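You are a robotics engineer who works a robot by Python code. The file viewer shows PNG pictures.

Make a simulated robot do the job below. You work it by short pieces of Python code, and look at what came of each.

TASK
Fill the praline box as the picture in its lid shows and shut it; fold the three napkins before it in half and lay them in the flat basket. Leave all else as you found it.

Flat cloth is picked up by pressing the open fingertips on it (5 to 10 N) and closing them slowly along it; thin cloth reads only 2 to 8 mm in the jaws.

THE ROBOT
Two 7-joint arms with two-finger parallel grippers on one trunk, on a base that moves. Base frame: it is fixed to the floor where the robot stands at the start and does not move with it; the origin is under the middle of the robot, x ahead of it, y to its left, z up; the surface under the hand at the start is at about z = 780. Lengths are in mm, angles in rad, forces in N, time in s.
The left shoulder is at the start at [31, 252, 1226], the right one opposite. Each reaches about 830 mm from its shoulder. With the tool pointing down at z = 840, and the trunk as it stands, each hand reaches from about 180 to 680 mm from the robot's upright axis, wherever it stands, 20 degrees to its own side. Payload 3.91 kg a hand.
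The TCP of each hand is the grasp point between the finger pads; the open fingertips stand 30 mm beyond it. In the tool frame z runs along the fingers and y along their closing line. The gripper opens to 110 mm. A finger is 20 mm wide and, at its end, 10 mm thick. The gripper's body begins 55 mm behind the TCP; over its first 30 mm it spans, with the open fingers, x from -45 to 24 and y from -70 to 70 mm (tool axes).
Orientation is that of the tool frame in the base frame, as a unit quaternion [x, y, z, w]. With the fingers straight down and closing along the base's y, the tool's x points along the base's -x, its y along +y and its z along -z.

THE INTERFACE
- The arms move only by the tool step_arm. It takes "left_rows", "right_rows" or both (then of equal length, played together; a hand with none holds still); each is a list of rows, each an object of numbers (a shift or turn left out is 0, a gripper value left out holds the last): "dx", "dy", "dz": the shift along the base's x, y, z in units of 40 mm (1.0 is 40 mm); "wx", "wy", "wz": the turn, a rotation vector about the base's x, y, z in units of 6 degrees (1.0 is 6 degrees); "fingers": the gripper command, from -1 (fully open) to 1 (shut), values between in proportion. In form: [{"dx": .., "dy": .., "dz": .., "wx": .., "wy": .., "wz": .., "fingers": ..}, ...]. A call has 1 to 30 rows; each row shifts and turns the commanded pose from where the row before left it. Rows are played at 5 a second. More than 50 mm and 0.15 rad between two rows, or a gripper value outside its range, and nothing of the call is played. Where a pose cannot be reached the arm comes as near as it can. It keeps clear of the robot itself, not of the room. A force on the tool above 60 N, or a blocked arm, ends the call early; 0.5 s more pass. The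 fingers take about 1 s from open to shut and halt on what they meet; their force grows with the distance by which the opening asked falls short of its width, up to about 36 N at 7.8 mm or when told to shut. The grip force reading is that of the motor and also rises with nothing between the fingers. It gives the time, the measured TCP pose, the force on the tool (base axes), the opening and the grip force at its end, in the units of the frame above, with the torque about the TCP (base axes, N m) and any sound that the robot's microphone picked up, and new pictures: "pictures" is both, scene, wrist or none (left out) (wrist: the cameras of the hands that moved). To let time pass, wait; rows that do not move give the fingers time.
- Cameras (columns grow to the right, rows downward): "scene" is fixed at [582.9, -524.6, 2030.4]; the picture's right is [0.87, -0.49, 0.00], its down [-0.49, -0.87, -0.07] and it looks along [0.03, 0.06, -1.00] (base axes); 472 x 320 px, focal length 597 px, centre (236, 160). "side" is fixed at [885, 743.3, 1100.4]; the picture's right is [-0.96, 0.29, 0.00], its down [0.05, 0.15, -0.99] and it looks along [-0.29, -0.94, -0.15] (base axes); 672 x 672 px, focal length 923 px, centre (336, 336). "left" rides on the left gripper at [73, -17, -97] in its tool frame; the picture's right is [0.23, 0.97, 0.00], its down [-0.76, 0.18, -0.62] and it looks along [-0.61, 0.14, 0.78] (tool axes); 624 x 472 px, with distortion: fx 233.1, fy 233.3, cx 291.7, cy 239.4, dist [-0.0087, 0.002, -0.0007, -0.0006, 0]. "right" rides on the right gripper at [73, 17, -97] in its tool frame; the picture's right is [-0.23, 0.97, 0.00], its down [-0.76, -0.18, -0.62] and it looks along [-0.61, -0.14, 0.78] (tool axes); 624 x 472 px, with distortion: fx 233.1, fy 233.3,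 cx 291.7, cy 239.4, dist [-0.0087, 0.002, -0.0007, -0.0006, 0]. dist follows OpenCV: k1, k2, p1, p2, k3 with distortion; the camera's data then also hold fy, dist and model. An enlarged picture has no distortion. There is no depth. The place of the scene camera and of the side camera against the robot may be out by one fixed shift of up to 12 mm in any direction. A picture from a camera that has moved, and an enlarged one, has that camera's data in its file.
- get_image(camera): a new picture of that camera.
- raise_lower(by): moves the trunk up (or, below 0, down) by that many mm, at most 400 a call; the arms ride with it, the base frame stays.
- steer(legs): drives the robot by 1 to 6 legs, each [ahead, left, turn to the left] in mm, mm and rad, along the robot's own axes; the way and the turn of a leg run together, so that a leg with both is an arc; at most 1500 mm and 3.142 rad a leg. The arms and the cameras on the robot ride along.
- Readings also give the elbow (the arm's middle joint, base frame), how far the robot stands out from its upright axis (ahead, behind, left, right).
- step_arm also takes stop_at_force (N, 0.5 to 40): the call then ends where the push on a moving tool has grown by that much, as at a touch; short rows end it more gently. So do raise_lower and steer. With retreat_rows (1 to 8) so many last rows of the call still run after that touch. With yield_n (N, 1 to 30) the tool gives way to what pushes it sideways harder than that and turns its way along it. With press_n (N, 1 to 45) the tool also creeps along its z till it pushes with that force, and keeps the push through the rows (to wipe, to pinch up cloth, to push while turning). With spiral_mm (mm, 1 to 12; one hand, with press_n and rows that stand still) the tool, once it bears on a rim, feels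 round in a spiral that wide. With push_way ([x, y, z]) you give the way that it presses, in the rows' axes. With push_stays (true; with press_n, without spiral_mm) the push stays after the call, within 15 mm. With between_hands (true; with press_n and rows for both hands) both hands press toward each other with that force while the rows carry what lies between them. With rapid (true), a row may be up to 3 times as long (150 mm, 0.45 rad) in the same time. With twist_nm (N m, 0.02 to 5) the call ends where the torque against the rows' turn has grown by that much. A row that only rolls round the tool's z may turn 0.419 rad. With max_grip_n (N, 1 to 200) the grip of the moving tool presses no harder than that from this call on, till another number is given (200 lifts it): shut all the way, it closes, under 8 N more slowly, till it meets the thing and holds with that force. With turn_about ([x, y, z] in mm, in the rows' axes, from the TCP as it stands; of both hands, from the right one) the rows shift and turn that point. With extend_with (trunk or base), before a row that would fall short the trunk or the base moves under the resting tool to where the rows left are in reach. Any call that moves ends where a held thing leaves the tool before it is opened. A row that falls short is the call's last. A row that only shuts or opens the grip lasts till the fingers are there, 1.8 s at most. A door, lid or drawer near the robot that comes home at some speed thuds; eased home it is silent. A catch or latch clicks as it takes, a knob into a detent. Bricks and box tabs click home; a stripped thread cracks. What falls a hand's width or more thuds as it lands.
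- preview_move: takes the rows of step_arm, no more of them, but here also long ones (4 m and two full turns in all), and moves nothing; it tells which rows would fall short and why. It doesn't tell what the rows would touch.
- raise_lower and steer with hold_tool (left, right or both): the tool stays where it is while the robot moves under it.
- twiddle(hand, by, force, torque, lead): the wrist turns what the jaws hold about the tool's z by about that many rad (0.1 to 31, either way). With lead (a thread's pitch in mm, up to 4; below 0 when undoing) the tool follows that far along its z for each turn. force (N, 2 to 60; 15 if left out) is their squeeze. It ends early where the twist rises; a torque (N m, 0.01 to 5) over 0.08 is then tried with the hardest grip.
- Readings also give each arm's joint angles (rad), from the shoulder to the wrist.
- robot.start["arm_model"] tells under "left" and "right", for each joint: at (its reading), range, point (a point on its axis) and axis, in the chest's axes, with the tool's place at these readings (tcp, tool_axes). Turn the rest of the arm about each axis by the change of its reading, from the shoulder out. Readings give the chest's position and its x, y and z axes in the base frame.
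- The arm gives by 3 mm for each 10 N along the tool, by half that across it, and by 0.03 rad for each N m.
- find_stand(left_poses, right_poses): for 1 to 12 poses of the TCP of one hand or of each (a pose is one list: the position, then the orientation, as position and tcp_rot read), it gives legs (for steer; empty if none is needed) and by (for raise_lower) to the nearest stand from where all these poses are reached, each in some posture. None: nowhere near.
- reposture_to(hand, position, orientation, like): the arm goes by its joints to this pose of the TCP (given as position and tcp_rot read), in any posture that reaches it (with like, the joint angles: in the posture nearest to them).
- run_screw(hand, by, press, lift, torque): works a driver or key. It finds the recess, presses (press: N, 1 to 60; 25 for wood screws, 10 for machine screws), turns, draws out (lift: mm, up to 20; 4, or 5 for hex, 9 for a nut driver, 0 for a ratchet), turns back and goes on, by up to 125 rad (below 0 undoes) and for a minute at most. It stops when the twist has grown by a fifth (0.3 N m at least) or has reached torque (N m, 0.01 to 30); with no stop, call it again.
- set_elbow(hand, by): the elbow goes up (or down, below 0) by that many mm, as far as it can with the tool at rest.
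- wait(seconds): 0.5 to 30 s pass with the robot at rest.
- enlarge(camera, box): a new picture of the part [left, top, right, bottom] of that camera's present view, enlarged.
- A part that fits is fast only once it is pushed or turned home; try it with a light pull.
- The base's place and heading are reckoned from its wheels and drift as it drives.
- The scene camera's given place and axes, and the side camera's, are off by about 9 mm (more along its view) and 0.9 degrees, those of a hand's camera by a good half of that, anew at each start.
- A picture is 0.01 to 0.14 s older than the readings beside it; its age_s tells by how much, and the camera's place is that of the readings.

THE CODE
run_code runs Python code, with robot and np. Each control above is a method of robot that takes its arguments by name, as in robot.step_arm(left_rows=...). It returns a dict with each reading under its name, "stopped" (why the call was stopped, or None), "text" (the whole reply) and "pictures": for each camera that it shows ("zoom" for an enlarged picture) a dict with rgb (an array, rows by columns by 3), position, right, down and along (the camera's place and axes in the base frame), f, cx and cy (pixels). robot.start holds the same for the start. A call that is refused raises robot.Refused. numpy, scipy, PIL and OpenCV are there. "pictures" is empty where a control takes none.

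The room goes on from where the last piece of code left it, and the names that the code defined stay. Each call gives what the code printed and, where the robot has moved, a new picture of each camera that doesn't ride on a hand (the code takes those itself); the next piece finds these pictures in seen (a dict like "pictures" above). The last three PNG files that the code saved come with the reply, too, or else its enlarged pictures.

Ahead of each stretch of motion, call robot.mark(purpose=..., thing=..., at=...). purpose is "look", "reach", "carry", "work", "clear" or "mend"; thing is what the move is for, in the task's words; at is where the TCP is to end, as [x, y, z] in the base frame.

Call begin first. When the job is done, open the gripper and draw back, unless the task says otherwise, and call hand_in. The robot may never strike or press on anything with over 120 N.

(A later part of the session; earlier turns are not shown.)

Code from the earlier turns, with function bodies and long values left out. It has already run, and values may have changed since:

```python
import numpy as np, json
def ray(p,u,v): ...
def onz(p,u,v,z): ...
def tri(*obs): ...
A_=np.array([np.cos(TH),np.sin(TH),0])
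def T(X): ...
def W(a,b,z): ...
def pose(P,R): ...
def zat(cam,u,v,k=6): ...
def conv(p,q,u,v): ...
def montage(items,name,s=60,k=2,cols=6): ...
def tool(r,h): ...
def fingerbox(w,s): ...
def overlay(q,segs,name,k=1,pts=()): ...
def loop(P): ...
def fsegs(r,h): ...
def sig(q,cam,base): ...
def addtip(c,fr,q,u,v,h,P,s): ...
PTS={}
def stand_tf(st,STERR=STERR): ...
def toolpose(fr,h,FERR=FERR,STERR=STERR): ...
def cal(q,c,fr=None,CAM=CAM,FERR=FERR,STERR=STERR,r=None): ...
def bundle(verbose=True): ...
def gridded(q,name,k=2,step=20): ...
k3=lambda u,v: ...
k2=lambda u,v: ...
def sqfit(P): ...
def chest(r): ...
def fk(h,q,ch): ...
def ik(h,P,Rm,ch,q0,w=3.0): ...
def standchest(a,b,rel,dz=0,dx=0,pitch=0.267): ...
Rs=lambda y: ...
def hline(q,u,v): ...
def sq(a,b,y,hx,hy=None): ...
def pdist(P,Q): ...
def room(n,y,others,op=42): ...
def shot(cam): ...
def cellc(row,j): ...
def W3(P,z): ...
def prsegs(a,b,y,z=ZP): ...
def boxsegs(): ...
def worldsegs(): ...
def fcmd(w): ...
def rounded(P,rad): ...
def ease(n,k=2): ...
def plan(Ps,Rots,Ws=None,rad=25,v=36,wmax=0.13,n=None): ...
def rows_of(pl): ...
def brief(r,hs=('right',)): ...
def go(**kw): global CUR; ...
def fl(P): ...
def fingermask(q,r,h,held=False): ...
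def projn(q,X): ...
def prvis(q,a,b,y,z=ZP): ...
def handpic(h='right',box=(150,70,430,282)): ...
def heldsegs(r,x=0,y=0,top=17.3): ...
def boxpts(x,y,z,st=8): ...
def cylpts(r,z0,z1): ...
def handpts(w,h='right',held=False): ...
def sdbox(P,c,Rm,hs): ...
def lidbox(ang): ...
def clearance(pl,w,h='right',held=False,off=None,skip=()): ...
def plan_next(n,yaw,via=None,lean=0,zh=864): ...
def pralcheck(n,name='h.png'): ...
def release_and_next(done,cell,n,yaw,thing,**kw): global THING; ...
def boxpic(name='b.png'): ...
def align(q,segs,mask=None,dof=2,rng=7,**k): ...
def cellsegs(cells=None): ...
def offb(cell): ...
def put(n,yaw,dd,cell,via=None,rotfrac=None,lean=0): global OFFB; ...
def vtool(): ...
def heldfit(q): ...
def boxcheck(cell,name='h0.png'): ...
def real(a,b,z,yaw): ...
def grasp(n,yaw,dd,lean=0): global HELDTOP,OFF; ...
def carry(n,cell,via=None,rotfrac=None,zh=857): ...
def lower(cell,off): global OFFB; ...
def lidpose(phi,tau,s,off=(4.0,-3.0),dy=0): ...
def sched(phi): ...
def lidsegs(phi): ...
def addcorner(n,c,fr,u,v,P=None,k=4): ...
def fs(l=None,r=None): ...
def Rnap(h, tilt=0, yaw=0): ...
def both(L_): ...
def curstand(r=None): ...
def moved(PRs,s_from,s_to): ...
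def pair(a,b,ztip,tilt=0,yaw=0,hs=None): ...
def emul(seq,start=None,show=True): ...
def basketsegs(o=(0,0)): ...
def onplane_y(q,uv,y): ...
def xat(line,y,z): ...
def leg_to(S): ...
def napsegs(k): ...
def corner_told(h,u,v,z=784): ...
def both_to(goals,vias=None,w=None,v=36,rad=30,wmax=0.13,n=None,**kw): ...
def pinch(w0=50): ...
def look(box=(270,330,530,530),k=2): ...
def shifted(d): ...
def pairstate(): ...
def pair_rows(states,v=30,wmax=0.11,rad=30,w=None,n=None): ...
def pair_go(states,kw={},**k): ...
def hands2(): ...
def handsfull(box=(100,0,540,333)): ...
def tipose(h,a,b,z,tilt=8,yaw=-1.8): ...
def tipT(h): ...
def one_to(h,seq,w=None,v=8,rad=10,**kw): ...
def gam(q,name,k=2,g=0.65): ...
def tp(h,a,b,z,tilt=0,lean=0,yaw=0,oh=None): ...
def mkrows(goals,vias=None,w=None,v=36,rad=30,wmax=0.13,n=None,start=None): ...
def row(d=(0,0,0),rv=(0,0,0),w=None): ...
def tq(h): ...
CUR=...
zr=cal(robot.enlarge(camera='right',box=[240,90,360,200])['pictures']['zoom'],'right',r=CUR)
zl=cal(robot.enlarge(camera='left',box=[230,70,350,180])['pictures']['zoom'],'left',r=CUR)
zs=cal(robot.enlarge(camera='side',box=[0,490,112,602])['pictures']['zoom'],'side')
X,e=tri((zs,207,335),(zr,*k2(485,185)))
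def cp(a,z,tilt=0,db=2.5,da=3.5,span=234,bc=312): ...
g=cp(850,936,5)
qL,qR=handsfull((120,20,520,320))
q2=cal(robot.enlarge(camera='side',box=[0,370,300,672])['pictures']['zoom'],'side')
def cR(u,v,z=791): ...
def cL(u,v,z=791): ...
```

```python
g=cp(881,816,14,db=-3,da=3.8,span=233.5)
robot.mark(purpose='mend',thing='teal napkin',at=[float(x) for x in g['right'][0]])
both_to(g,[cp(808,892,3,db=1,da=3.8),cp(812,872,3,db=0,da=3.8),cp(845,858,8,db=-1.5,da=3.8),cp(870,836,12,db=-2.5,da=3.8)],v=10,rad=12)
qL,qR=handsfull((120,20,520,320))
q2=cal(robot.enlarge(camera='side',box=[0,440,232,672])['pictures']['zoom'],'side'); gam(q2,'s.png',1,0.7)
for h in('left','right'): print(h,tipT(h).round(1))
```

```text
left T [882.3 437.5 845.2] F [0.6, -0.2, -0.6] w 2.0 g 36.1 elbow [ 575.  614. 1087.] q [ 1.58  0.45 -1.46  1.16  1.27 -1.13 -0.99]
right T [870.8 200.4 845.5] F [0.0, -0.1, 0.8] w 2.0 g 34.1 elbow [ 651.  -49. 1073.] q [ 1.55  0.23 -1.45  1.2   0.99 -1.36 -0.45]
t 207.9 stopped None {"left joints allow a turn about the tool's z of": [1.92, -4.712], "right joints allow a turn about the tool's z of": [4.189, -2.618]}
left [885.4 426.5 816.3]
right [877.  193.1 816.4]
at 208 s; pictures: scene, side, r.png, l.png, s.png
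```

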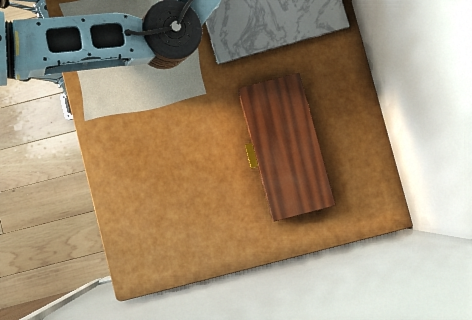

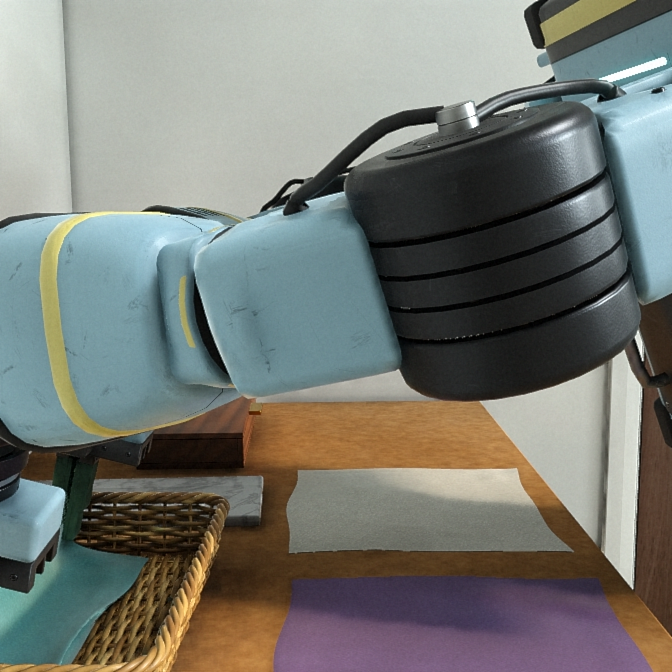

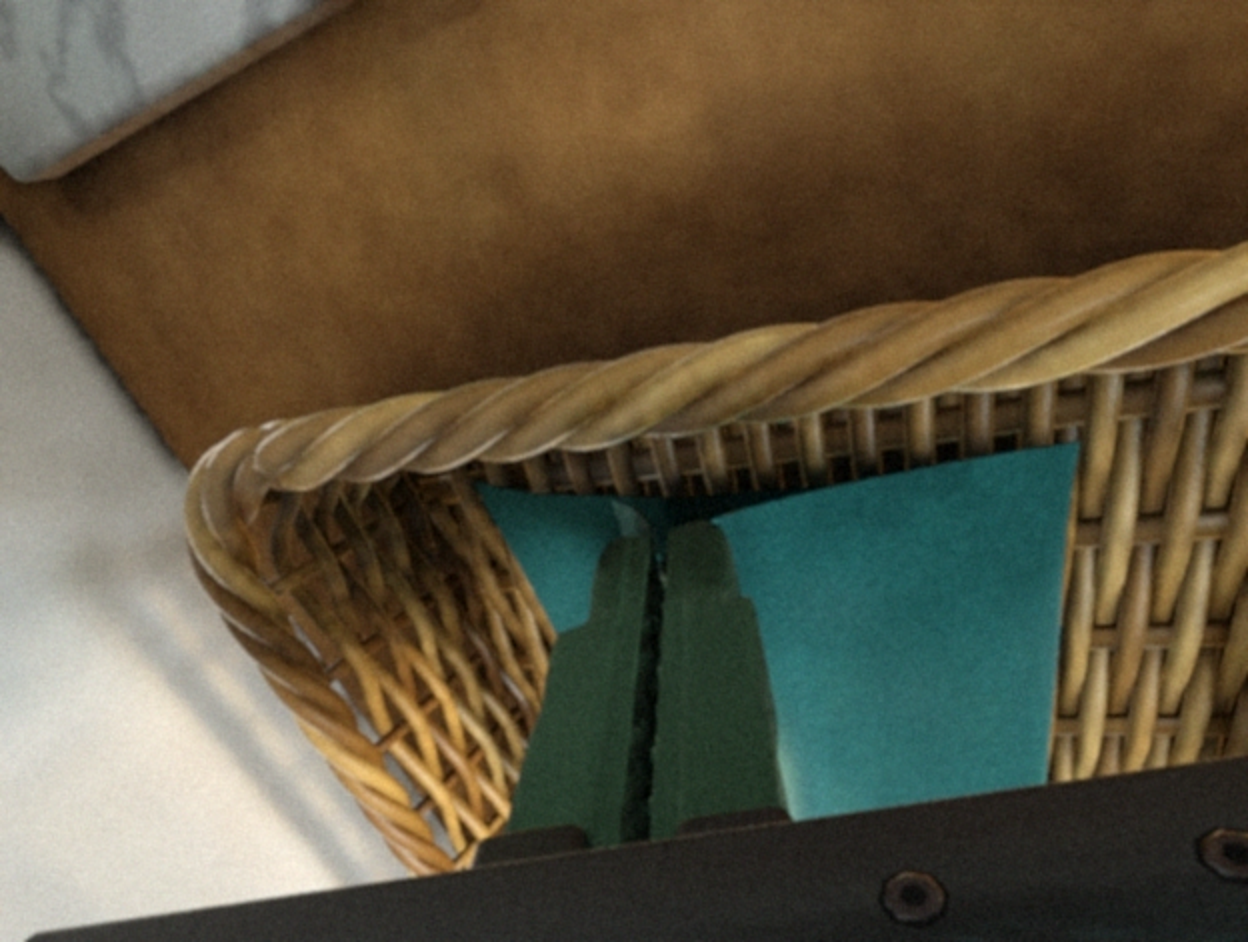

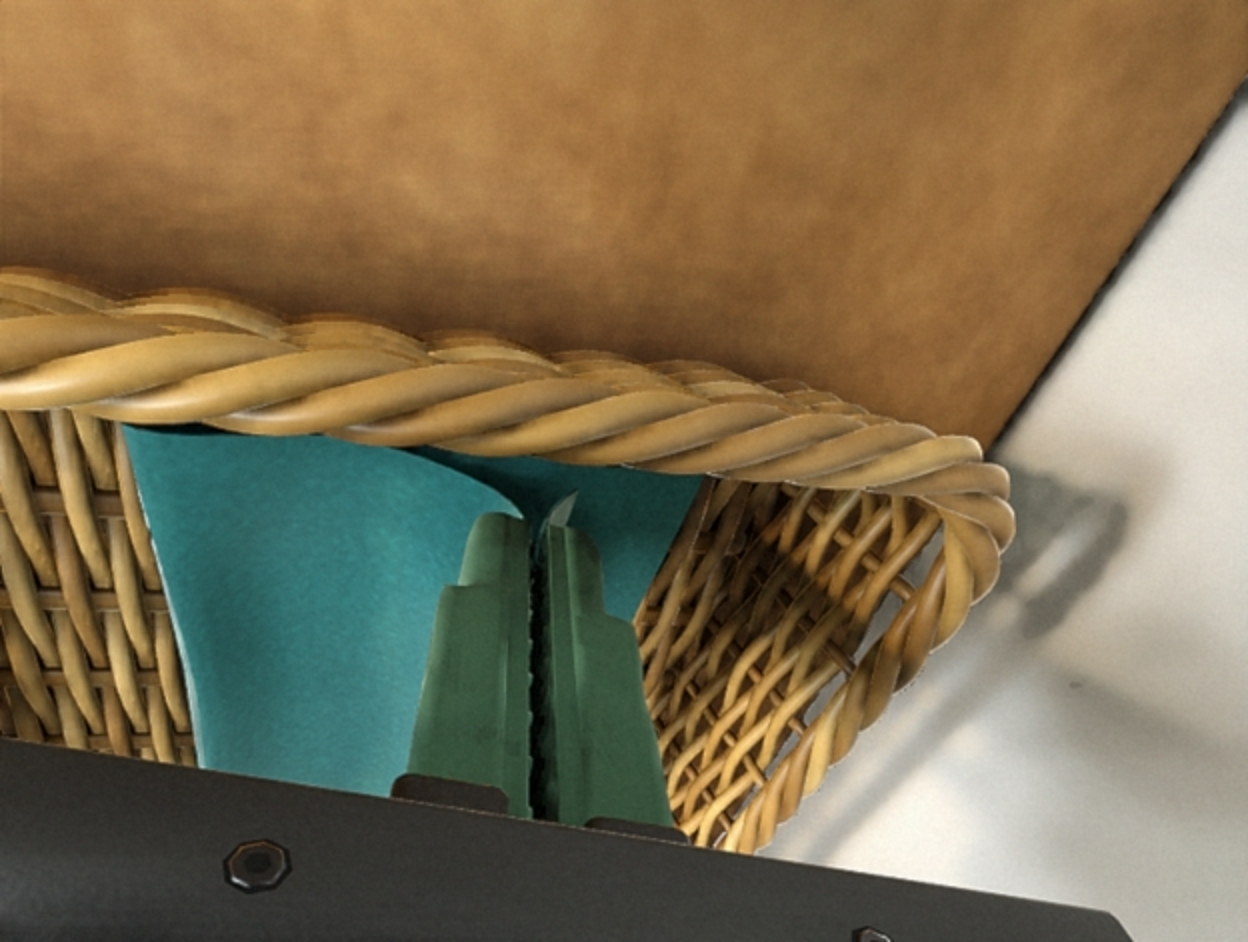

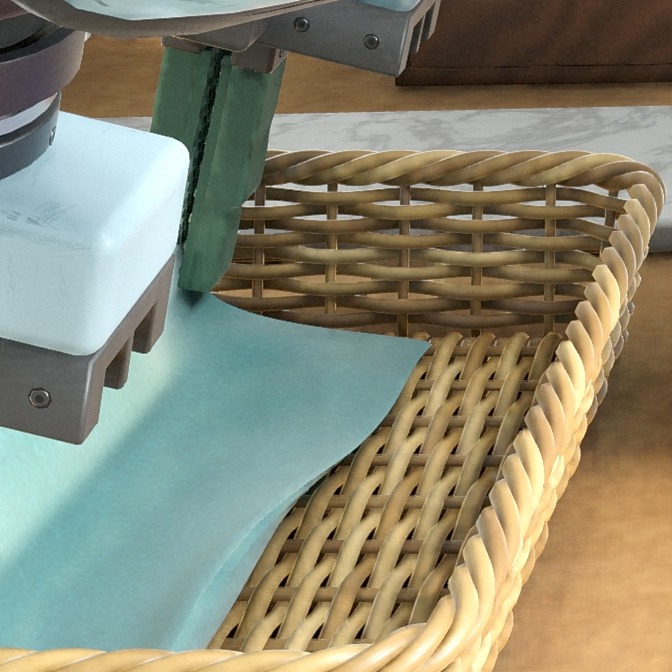

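```python
print('low',cR(478,483),cL(704,476),'fold',cR(1078,444,793),cR(1048,780,794),cL(122,424,793),cL(200,765,795))
g=cp(879,797,2,db=-3,da=3.8,span=233.5)
robot.mark(purpose='mend',thing='teal napkin',at=[float(x) for x in g['right'][0]])
both_to(g,[cp(882,806,10,db=-3,da=3.8,span=233.5)],v=6,rad=5,wmax=0.06)
qL,qR=handsfull((140,60,500,330))
q2=cal(robot.enlarge(camera='side',box=[0,440,232,672])['pictures']['zoom'],'side'); gam(q2,'s.png',1,0.7)
for h in('left','right'): print(h,tipT(h).round(1))
```

```text
low [928.6 178.2 791. ] [932.8 434.8 791. ] fold [804.9 187.8 793. ] [806.4 273.5 794. ] [814.5 437.9 793. ] [815.5 339.  795. ]
left T [885.5 436.6 827.2] F [0.4, 0.1, -0.5] w 2.0 g 36.6 elbow [ 596.  560. 1085.] q [ 1.59  0.27 -1.44  0.8   1.41 -1.29 -1.19]
right T [876.  198.5 827.8] F [-0.5, 0.4, 0.6] w 2.0 g 34.1 elbow [ 650.  -11. 1071.] q [ 1.55  0.11 -1.39  0.88  1.17 -1.41 -0.68]
t 210.4 stopped None {"left joints allow a turn about the tool's z of": [1.745, -4.189], "right joints allow a turn about the tool's z of": [3.84, -2.269]}
left [882.4 426.2 797.4]
right [875.9 191.5 797.8]
at 210 s; pictures: scene, side, r.png, l.png, s.png
```

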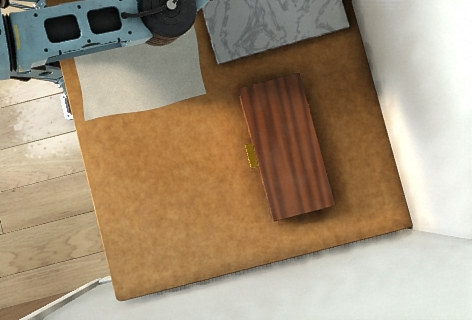

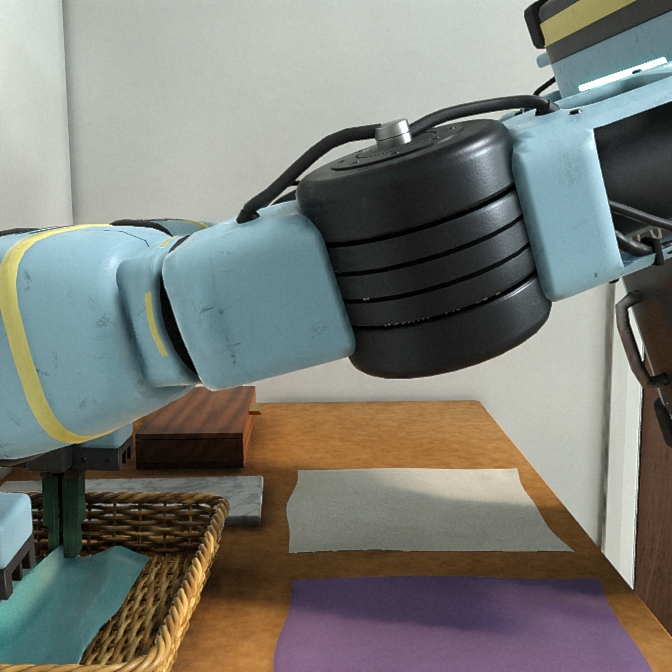

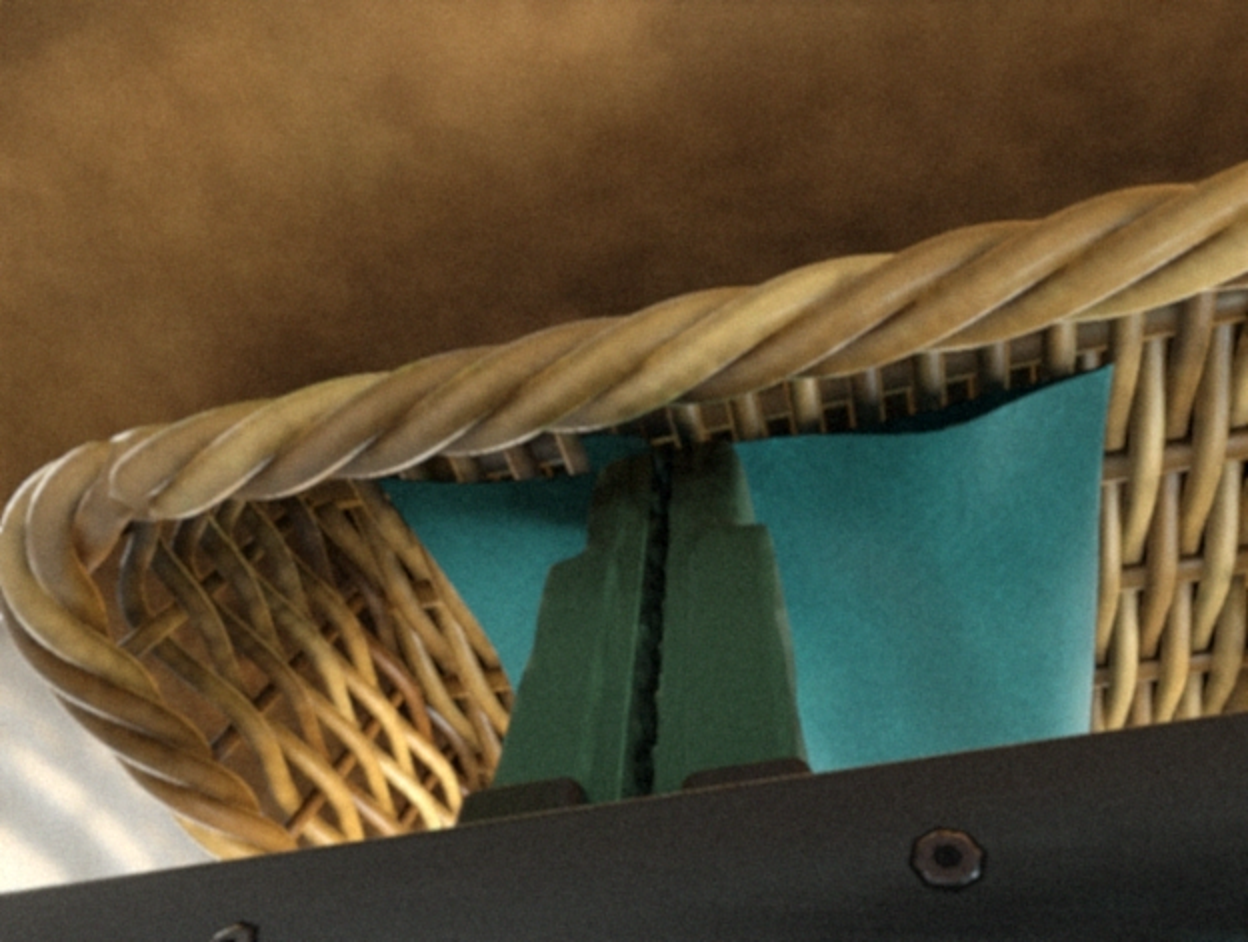

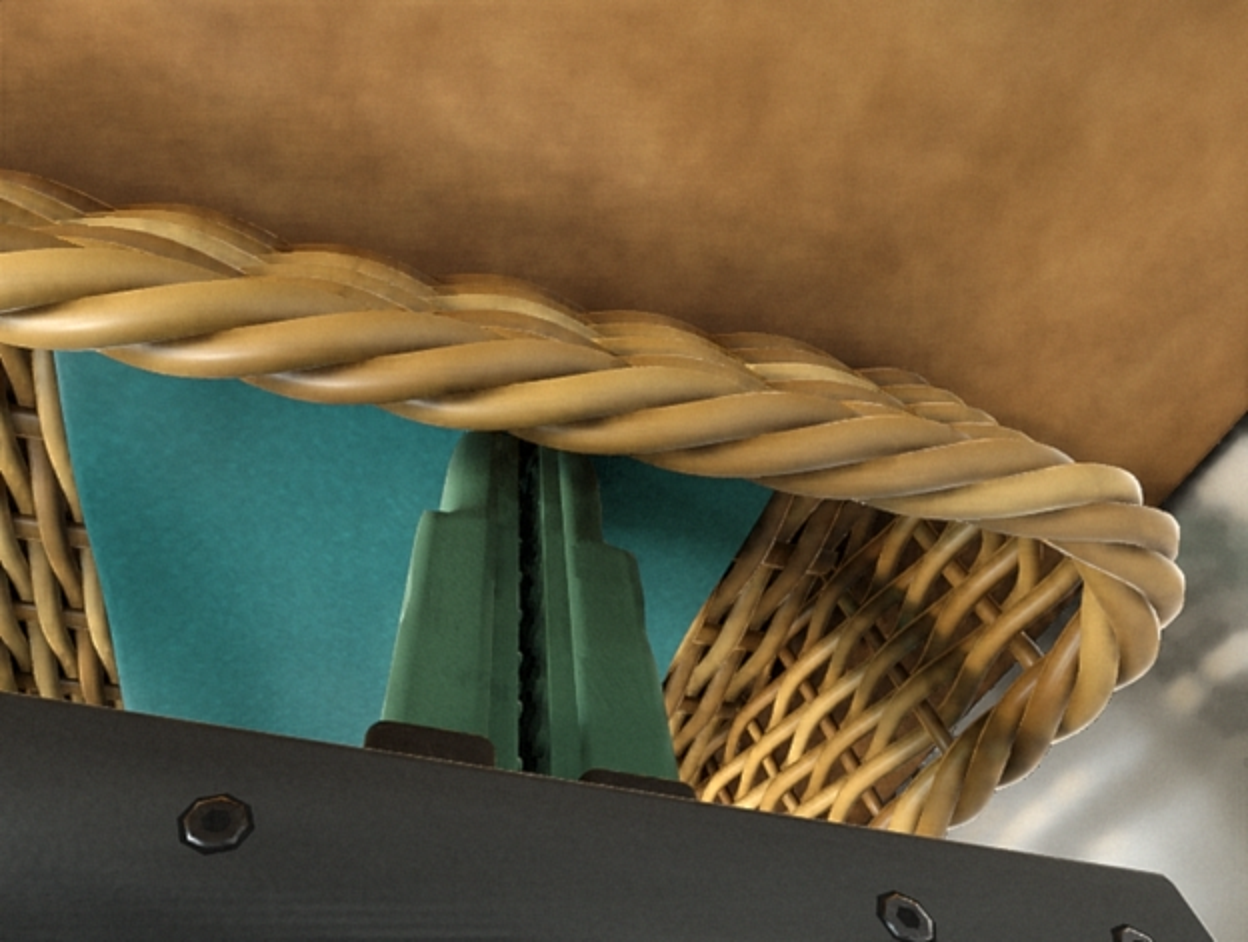

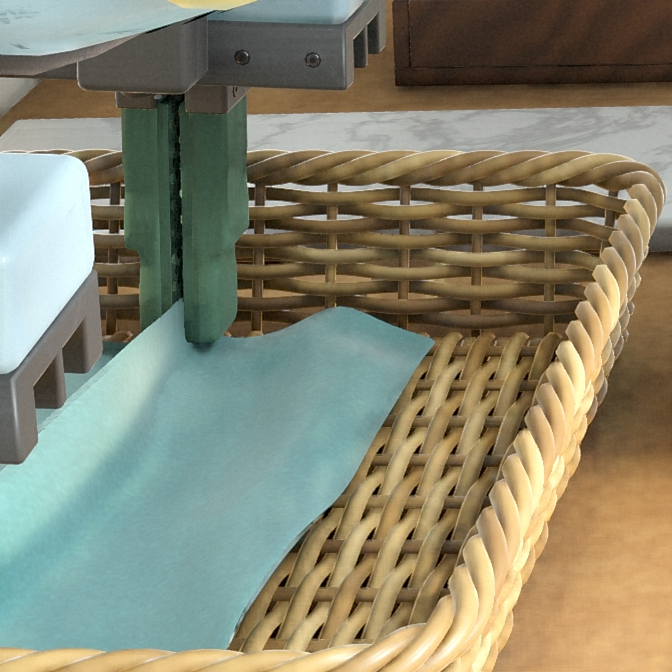

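```python
robot.mark(purpose='mend',thing='teal napkin',at=[float(x) for x in tool(CUR,'right')[0]+A_*22])
ws=[7,12,17,22,27,32,36,39]
dw=np.diff([2]+ws)/2
rl=[row((1.5,0,-1.5),(0,2.0,0),w=0),row(w=0)]+[row((d,0,0),w=w) for d,w in zip(dw,ws)]
rr=[row((4.5,0.5,-2),(0,2.0,0),w=0),row(w=0)]+[row((d,0,0),w=w) for d,w in zip(dw,ws)]
go(left_rows=rl,right_rows=rr,press_n=3)
print([tq(h) for h in('left','right')])
qL,qR=handsfull((140,60,500,330))
q2=cal(robot.enlarge(camera='side',box=[0,440,232,672])['pictures']['zoom'],'side'); gam(q2,'s.png',1,0.7)
for h in('left','right'): print(h,tipT(h).round(1))
```

```text
left T [905.6 435.9 822.7] F [-0.6, 0.9, 2.9] w 38.6 g 0.1 elbow [ 612.  489. 1093.] q [ 1.62  0.06 -1.4   0.35  1.44 -1.31 -1.43]
right T [898.2 198.8 821.9] F [-1.0, 0.1, 3.0] w 39.3 g 0.1 elbow [ 647.   36. 1081.] q [ 1.58 -0.03 -1.36  0.54  1.2  -1.38 -0.88]
t 212.9 stopped None {"left joints allow a turn about the tool's z of": [1.571, -4.538], "right joints allow a turn about the tool's z of": [3.84, -2.094]}
[(array([-0.05,  0.02,  0.01]), array([-0.8,  0.7,  2.9])), (array([ 0.02, -0.03,  0.02]), array([-1. , -0.2,  3. ]))]
left [901.4 425.4 792.9]
right [897.  191.8 791.9]
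at 213 s; pictures: scene, side, r.png, l.png, s.png
```

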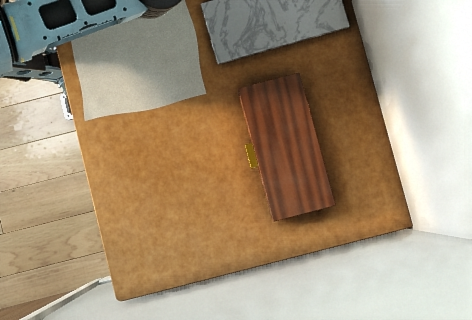

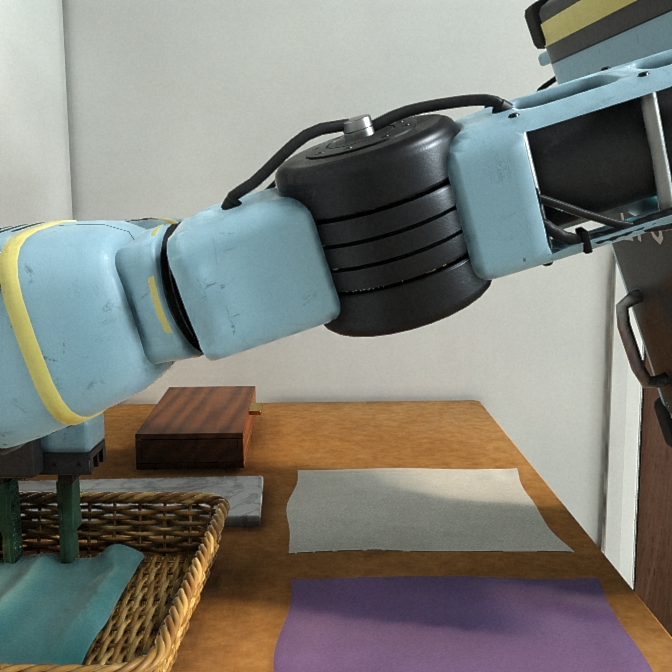

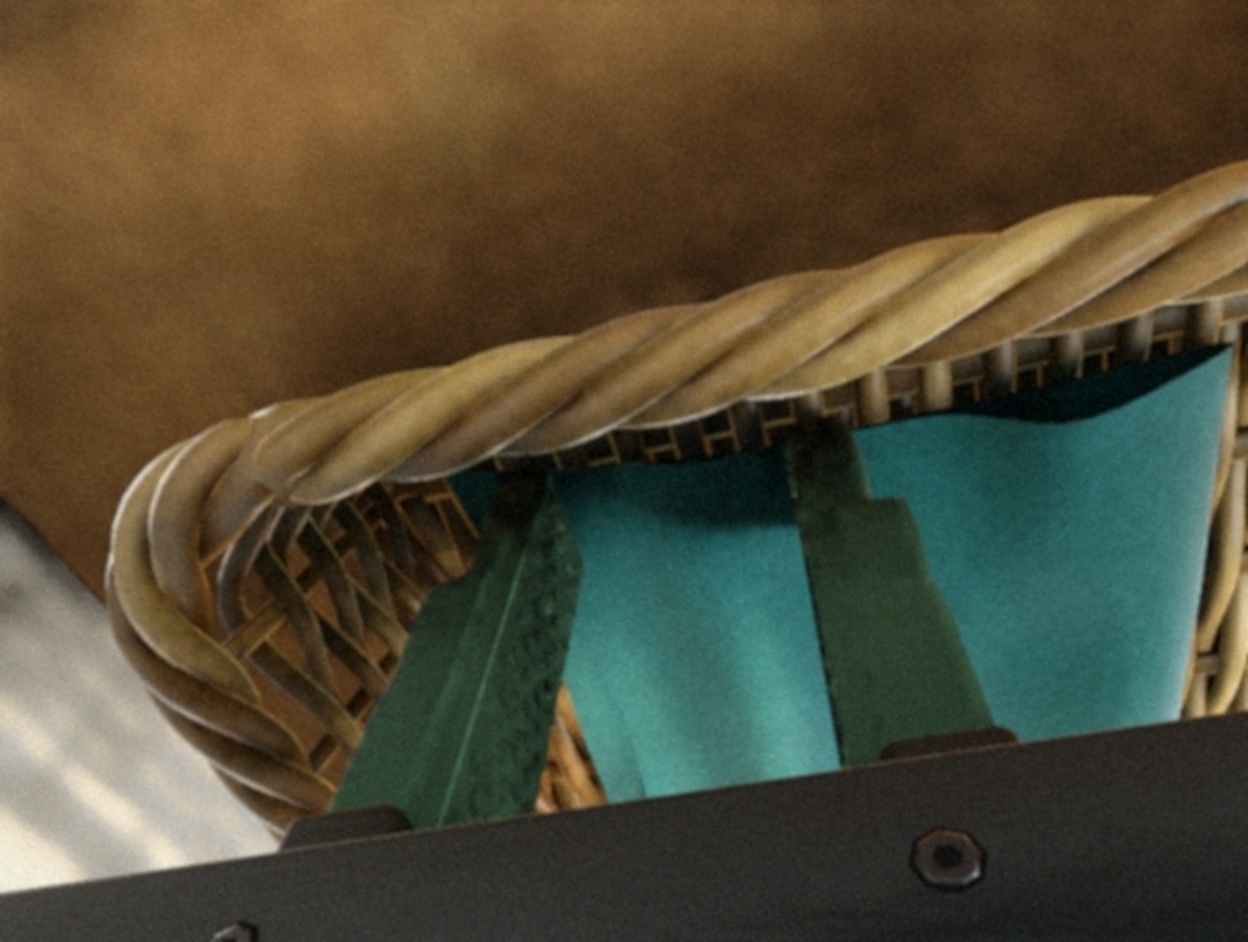

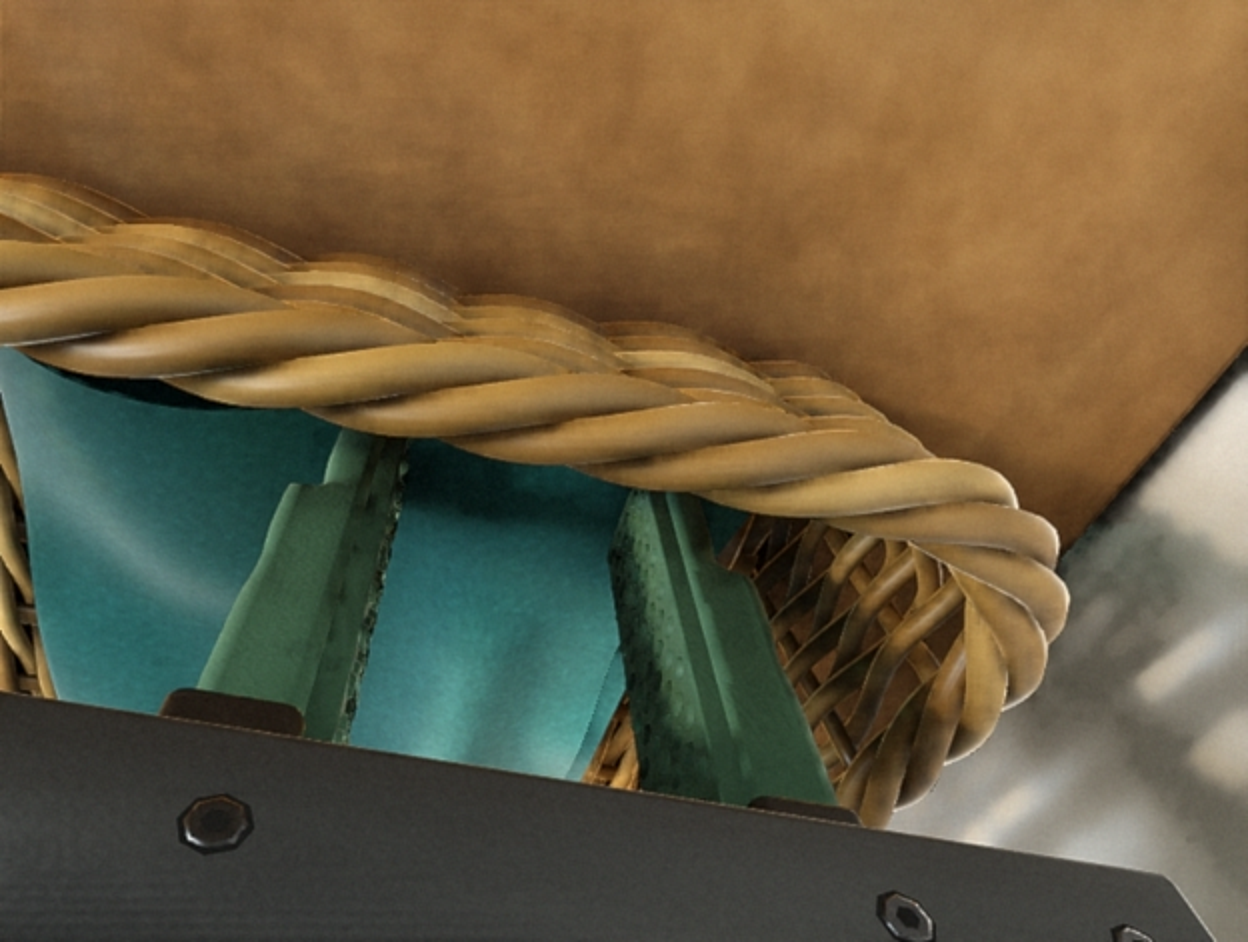

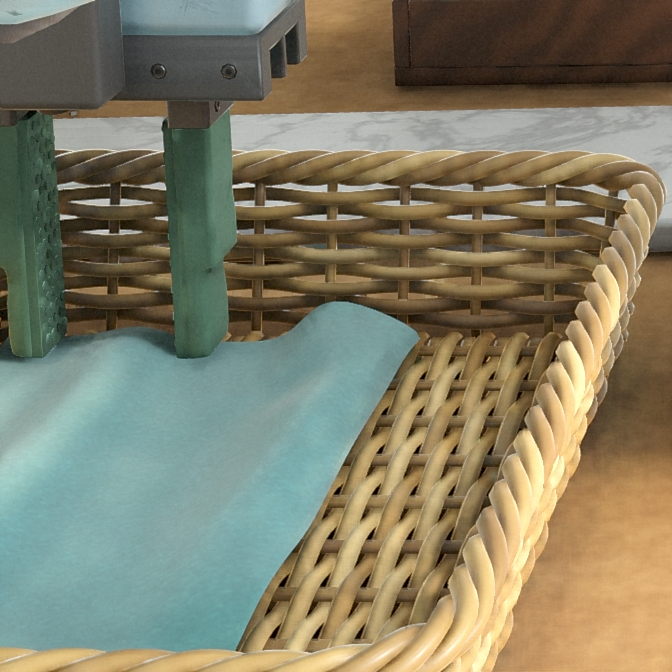

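```python
g={'left':tp('left',770,445,925,4,0,0),'right':tp('right',770,215,925,4,0,0)}
v1={'left':tp('left',899,425.5,825,2,7,-1.8),'right':tp('right',895,192,825,2,0,-1.8)}
v2={'left':tp('left',860,430,895,4,3,-1),'right':tp('right',857,198,895,4,0,-1)}
robot.mark(purpose='clear',thing='teal napkin',at=[float(x) for x in g['right'][0]])
both_to(g,[v1,v2],w=[39,42,50],v=28,rad=25)
qL,qR=handsfull((50,0,600,416))
q2=cal(shot('side'),'side'); gam(q2,'s.png',1,0.8)
```

```text
left T [771.7 452.4 953.2] F [0.0, 0.1, -0.3] w 49.8 g 0.1 elbow [ 548.  679. 1138.] q [ 1.72  0.67 -1.43  1.7   1.36 -1.56 -0.65]
right T [769.6 222.2 954.6] F [-0.5, 0.2, 0.8] w 48.2 g 0.1 elbow [ 659.  -69. 1103.] q [ 1.64  0.29 -1.32  1.6   1.21 -1.72 -0.24]
t 215.4 stopped None {"left joints allow a turn about the tool's z of": [2.269, -3.665], "right joints allow a turn about the tool's z of": [3.316, -2.793]}
at 215 s; pictures: scene, side, r.png, l.png, s.png
```

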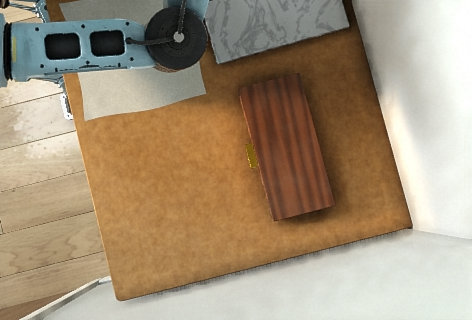

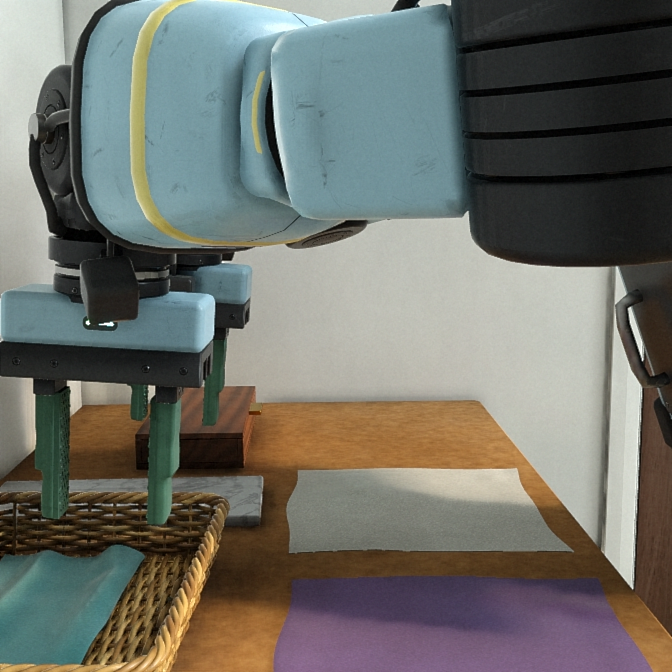

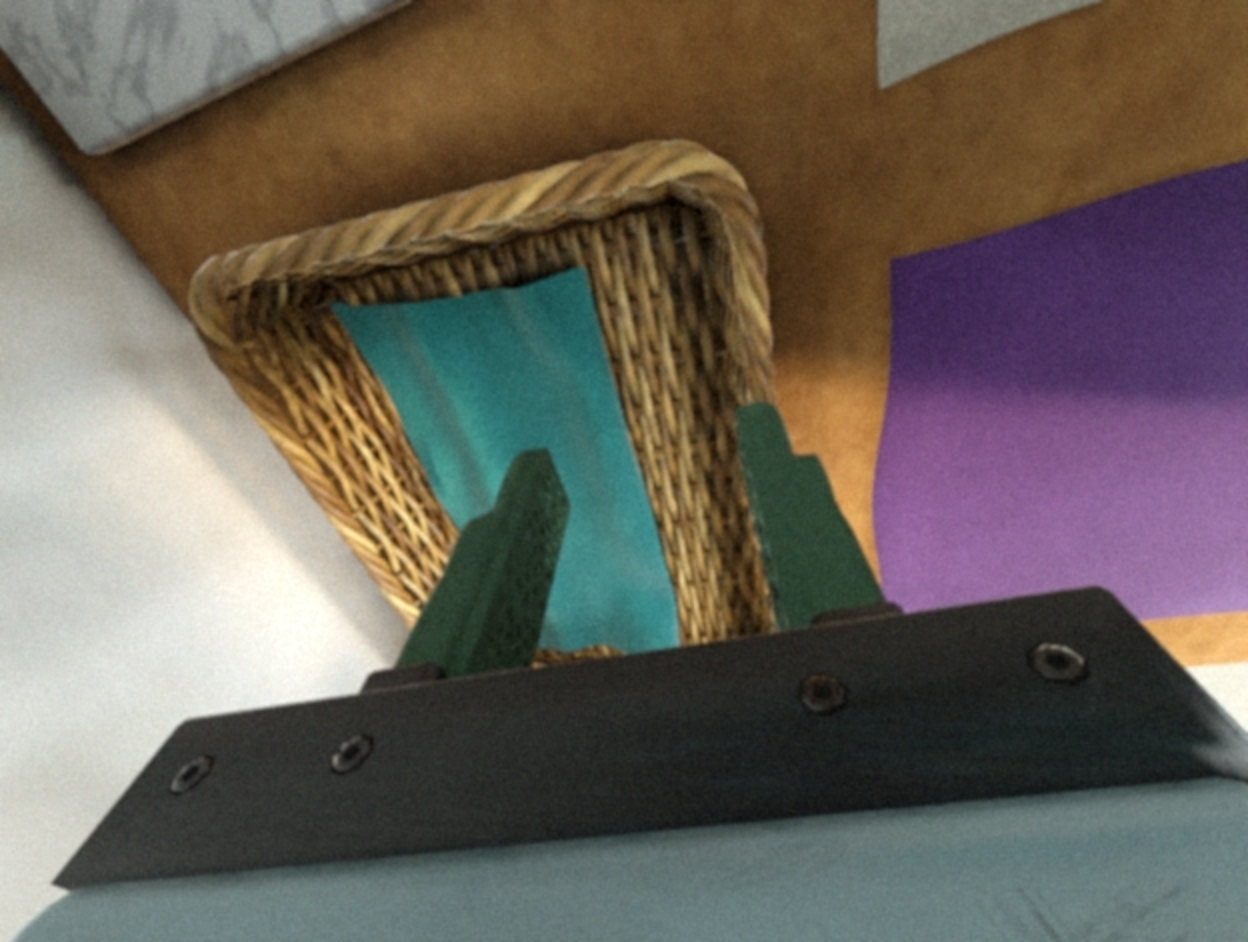

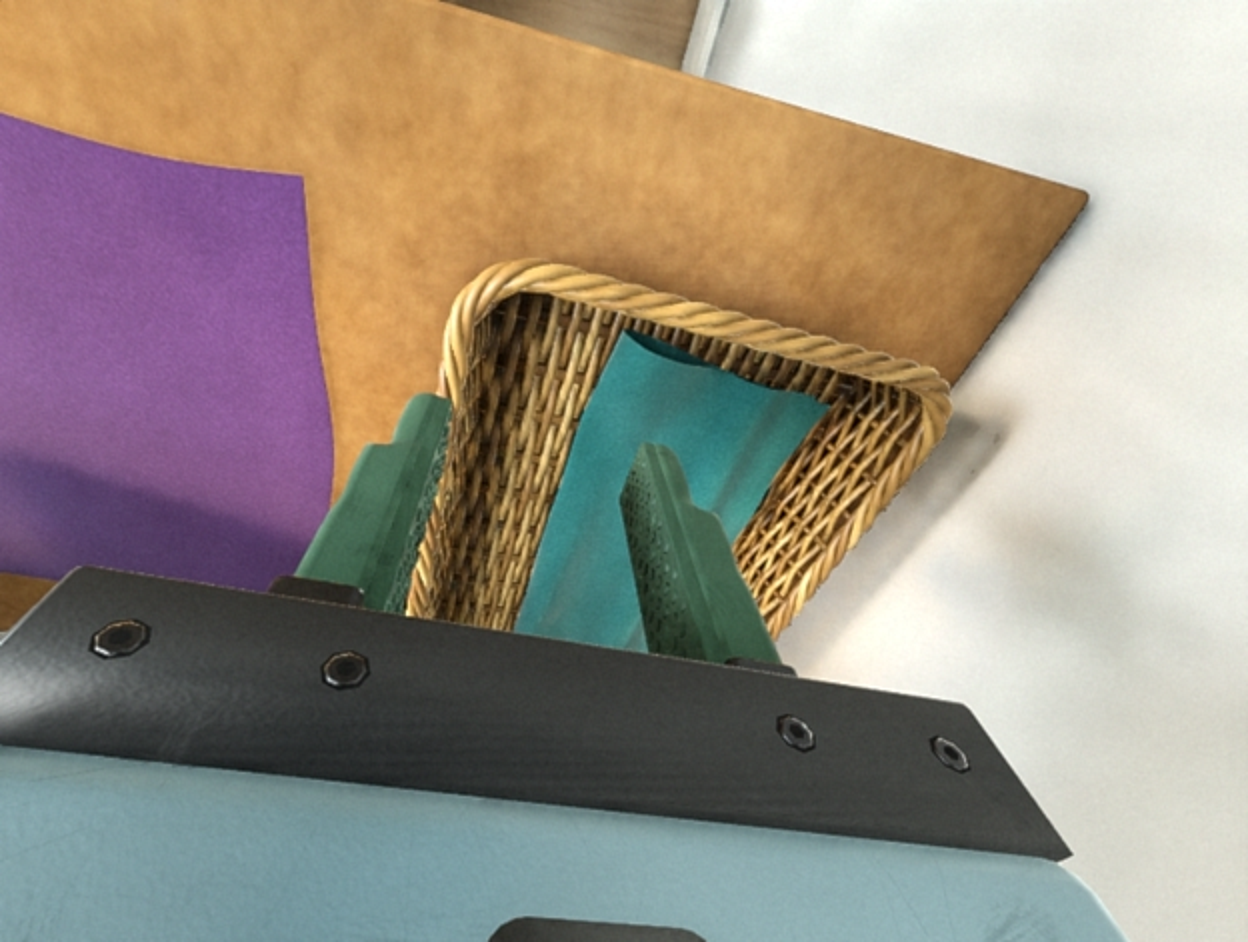

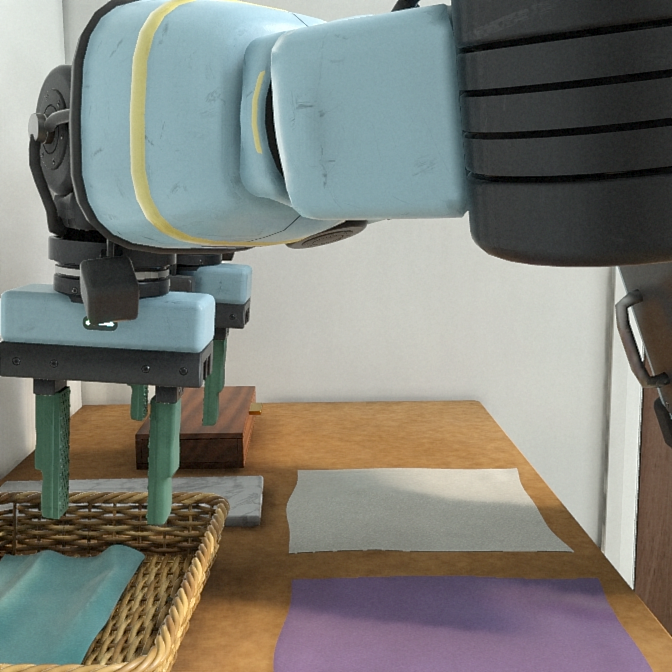

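```python
print('teal',cR(330,303,793),cR(584,267,793),cL(832,403,793),cL(624,330,793))
print('purple R',[cR(u,v,784.5) for u,v in[(891,260),(1000,232),(1120,195),(1245,160)]])
print('purple L',[cL(u,v,784.5) for u,v in[(303,177),(200,165),(100,145),(0,113)]])
print({k:T(v).round(1) for k,v in PTS.items() if k[0] in 'pw'})
def np_(a,bR,bL,z,tilt=0,yaw=0,da=0,oh=None):
    return {'left':tp('left',a+da,bL,z,tilt,0,yaw,oh and oh['left']),'right':tp('right',a-da,bR,z,tilt,0,yaw,oh and oh['right'])}
def chk(seq):
    rows=mkrows(seq[-1],seq[:-1],v=70,wmax=0.3,n=30); return robot.preview_move(**rows)['text'][:600]
print('purple',chk([np_(620,230,462,890),np_(546,235,468,785),np_(560,235,468,930),np_(660,220,453,985,15),np_(920,195,428,950,40),np_(920,195,428,890,40),np_(808,197,430,812,24)]))
print('white',chk([np_(620,-60,170,890),np_(552,-80,152,785),np_(560,-80,152,930),np_(640,40,272,985,15),np_(920,195,428,950,40)]))
```

```text
teal [932.5 176.9 793. ] [807.1 188.  793. ] [943.5 434.1 793. ] [819.5 446.8 793. ]
purple R [array([676.1, 215.3, 784.5]), array([633.4, 213.8, 784.5]), array([591.1, 210.1, 784.5]), array([550.8, 207.8, 784.5])]
purple L [array([674. , 474.2, 784.5]), array([635.6, 469.3, 784.5]), array([600.6, 467.5, 784.5]), array([568.9, 469.7, 784.5])]
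{'pFR': array([677. , 216.3, 783.9]), 'pNL': array([414.8, 475.7, 783.9]), 'pNR': array([416. , 218.8, 783.9]), 'wFL': array([681.9, 158. , 783.8]), 'wFR': array([ 683. , -100.3,  783.9]), 'wNL': array([420.5, 160.4, 783.7]), 'wNR': array([421.9, -98.1, 784.3]), 'pFL': array([677., 474., 784.])}
purple every row is in reach
white right hand would fall short: row 15, 16, 17, 18 (row 15: joint 4 at its end (1 is at the shoulder); short by 35.0 mm and 0.0 rad; another posture of the arm reaches the last pose; with extend_with the robot looks for a place from which the rows are in reach)
at 215 s; pictures: scene, side
```

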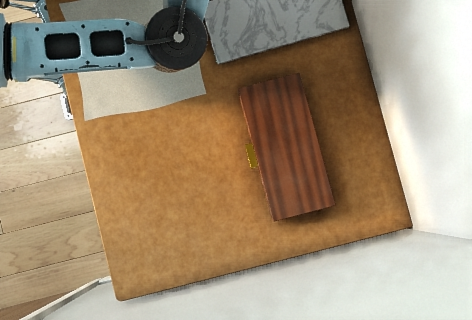

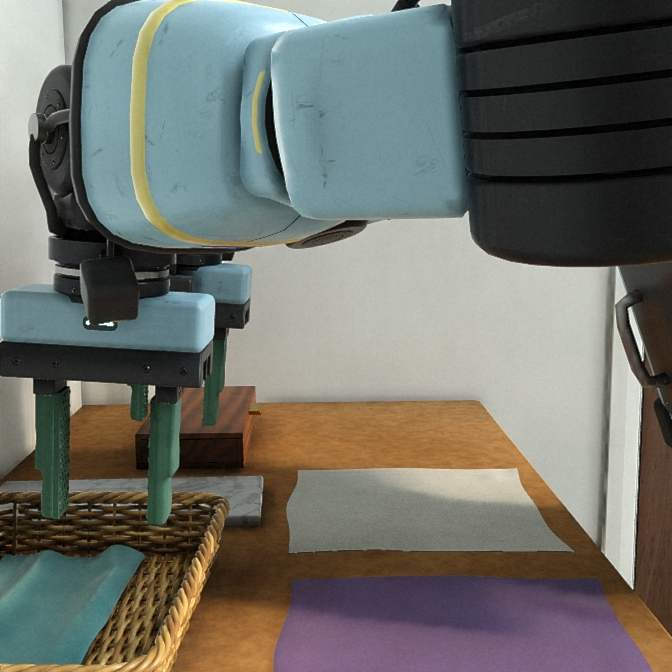

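```python
g=np_(546,221,458,820)
robot.mark(purpose='reach',thing='purple napkin',at=[float(x) for x in g['right'][0]])
both_to(g,[np_(600,220,456,885,1)],w=[50,50],v=36,rad=40)
def napviews():
    global qL,qR
    qR=cal(robot.enlarge(camera='right',box=[0,0,624,472])['pictures']['zoom'],'right',r=CUR); overlay(qR,[],'r.png',2)
    qL=cal(robot.enlarge(camera='left',box=[0,0,624,472])['pictures']['zoom'],'left',r=CUR); overlay(qL,[],'l.png',2)
napviews()
for h in('left','right'): print(h,tipT(h).round(1))
```

```text
left T [549.5 464.8 849.8] F [-0.3, 0.2, -0.3] w 49.8 g 0.0 elbow [ 445.  750. 1092.] q [ 1.43  1.   -1.6   2.37  1.04 -1.45 -0.26]
right T [546.1 227.4 849.6] F [-0.4, 0.1, 0.7] w 48.2 g 0.1 elbow [ 624.  -72. 1022.] q [ 1.39  0.29 -1.61  2.12  1.03 -1.67  0.34]
t 218.0 stopped None {"left joints allow a turn about the tool's z of": [2.967, -3.665], "right joints allow a turn about the tool's z of": [2.967, -3.665]}
left [545.5 457.9 819.8]
right [545.1 220.6 819.6]
at 218 s; pictures: scene, side, r.png, l.png
```

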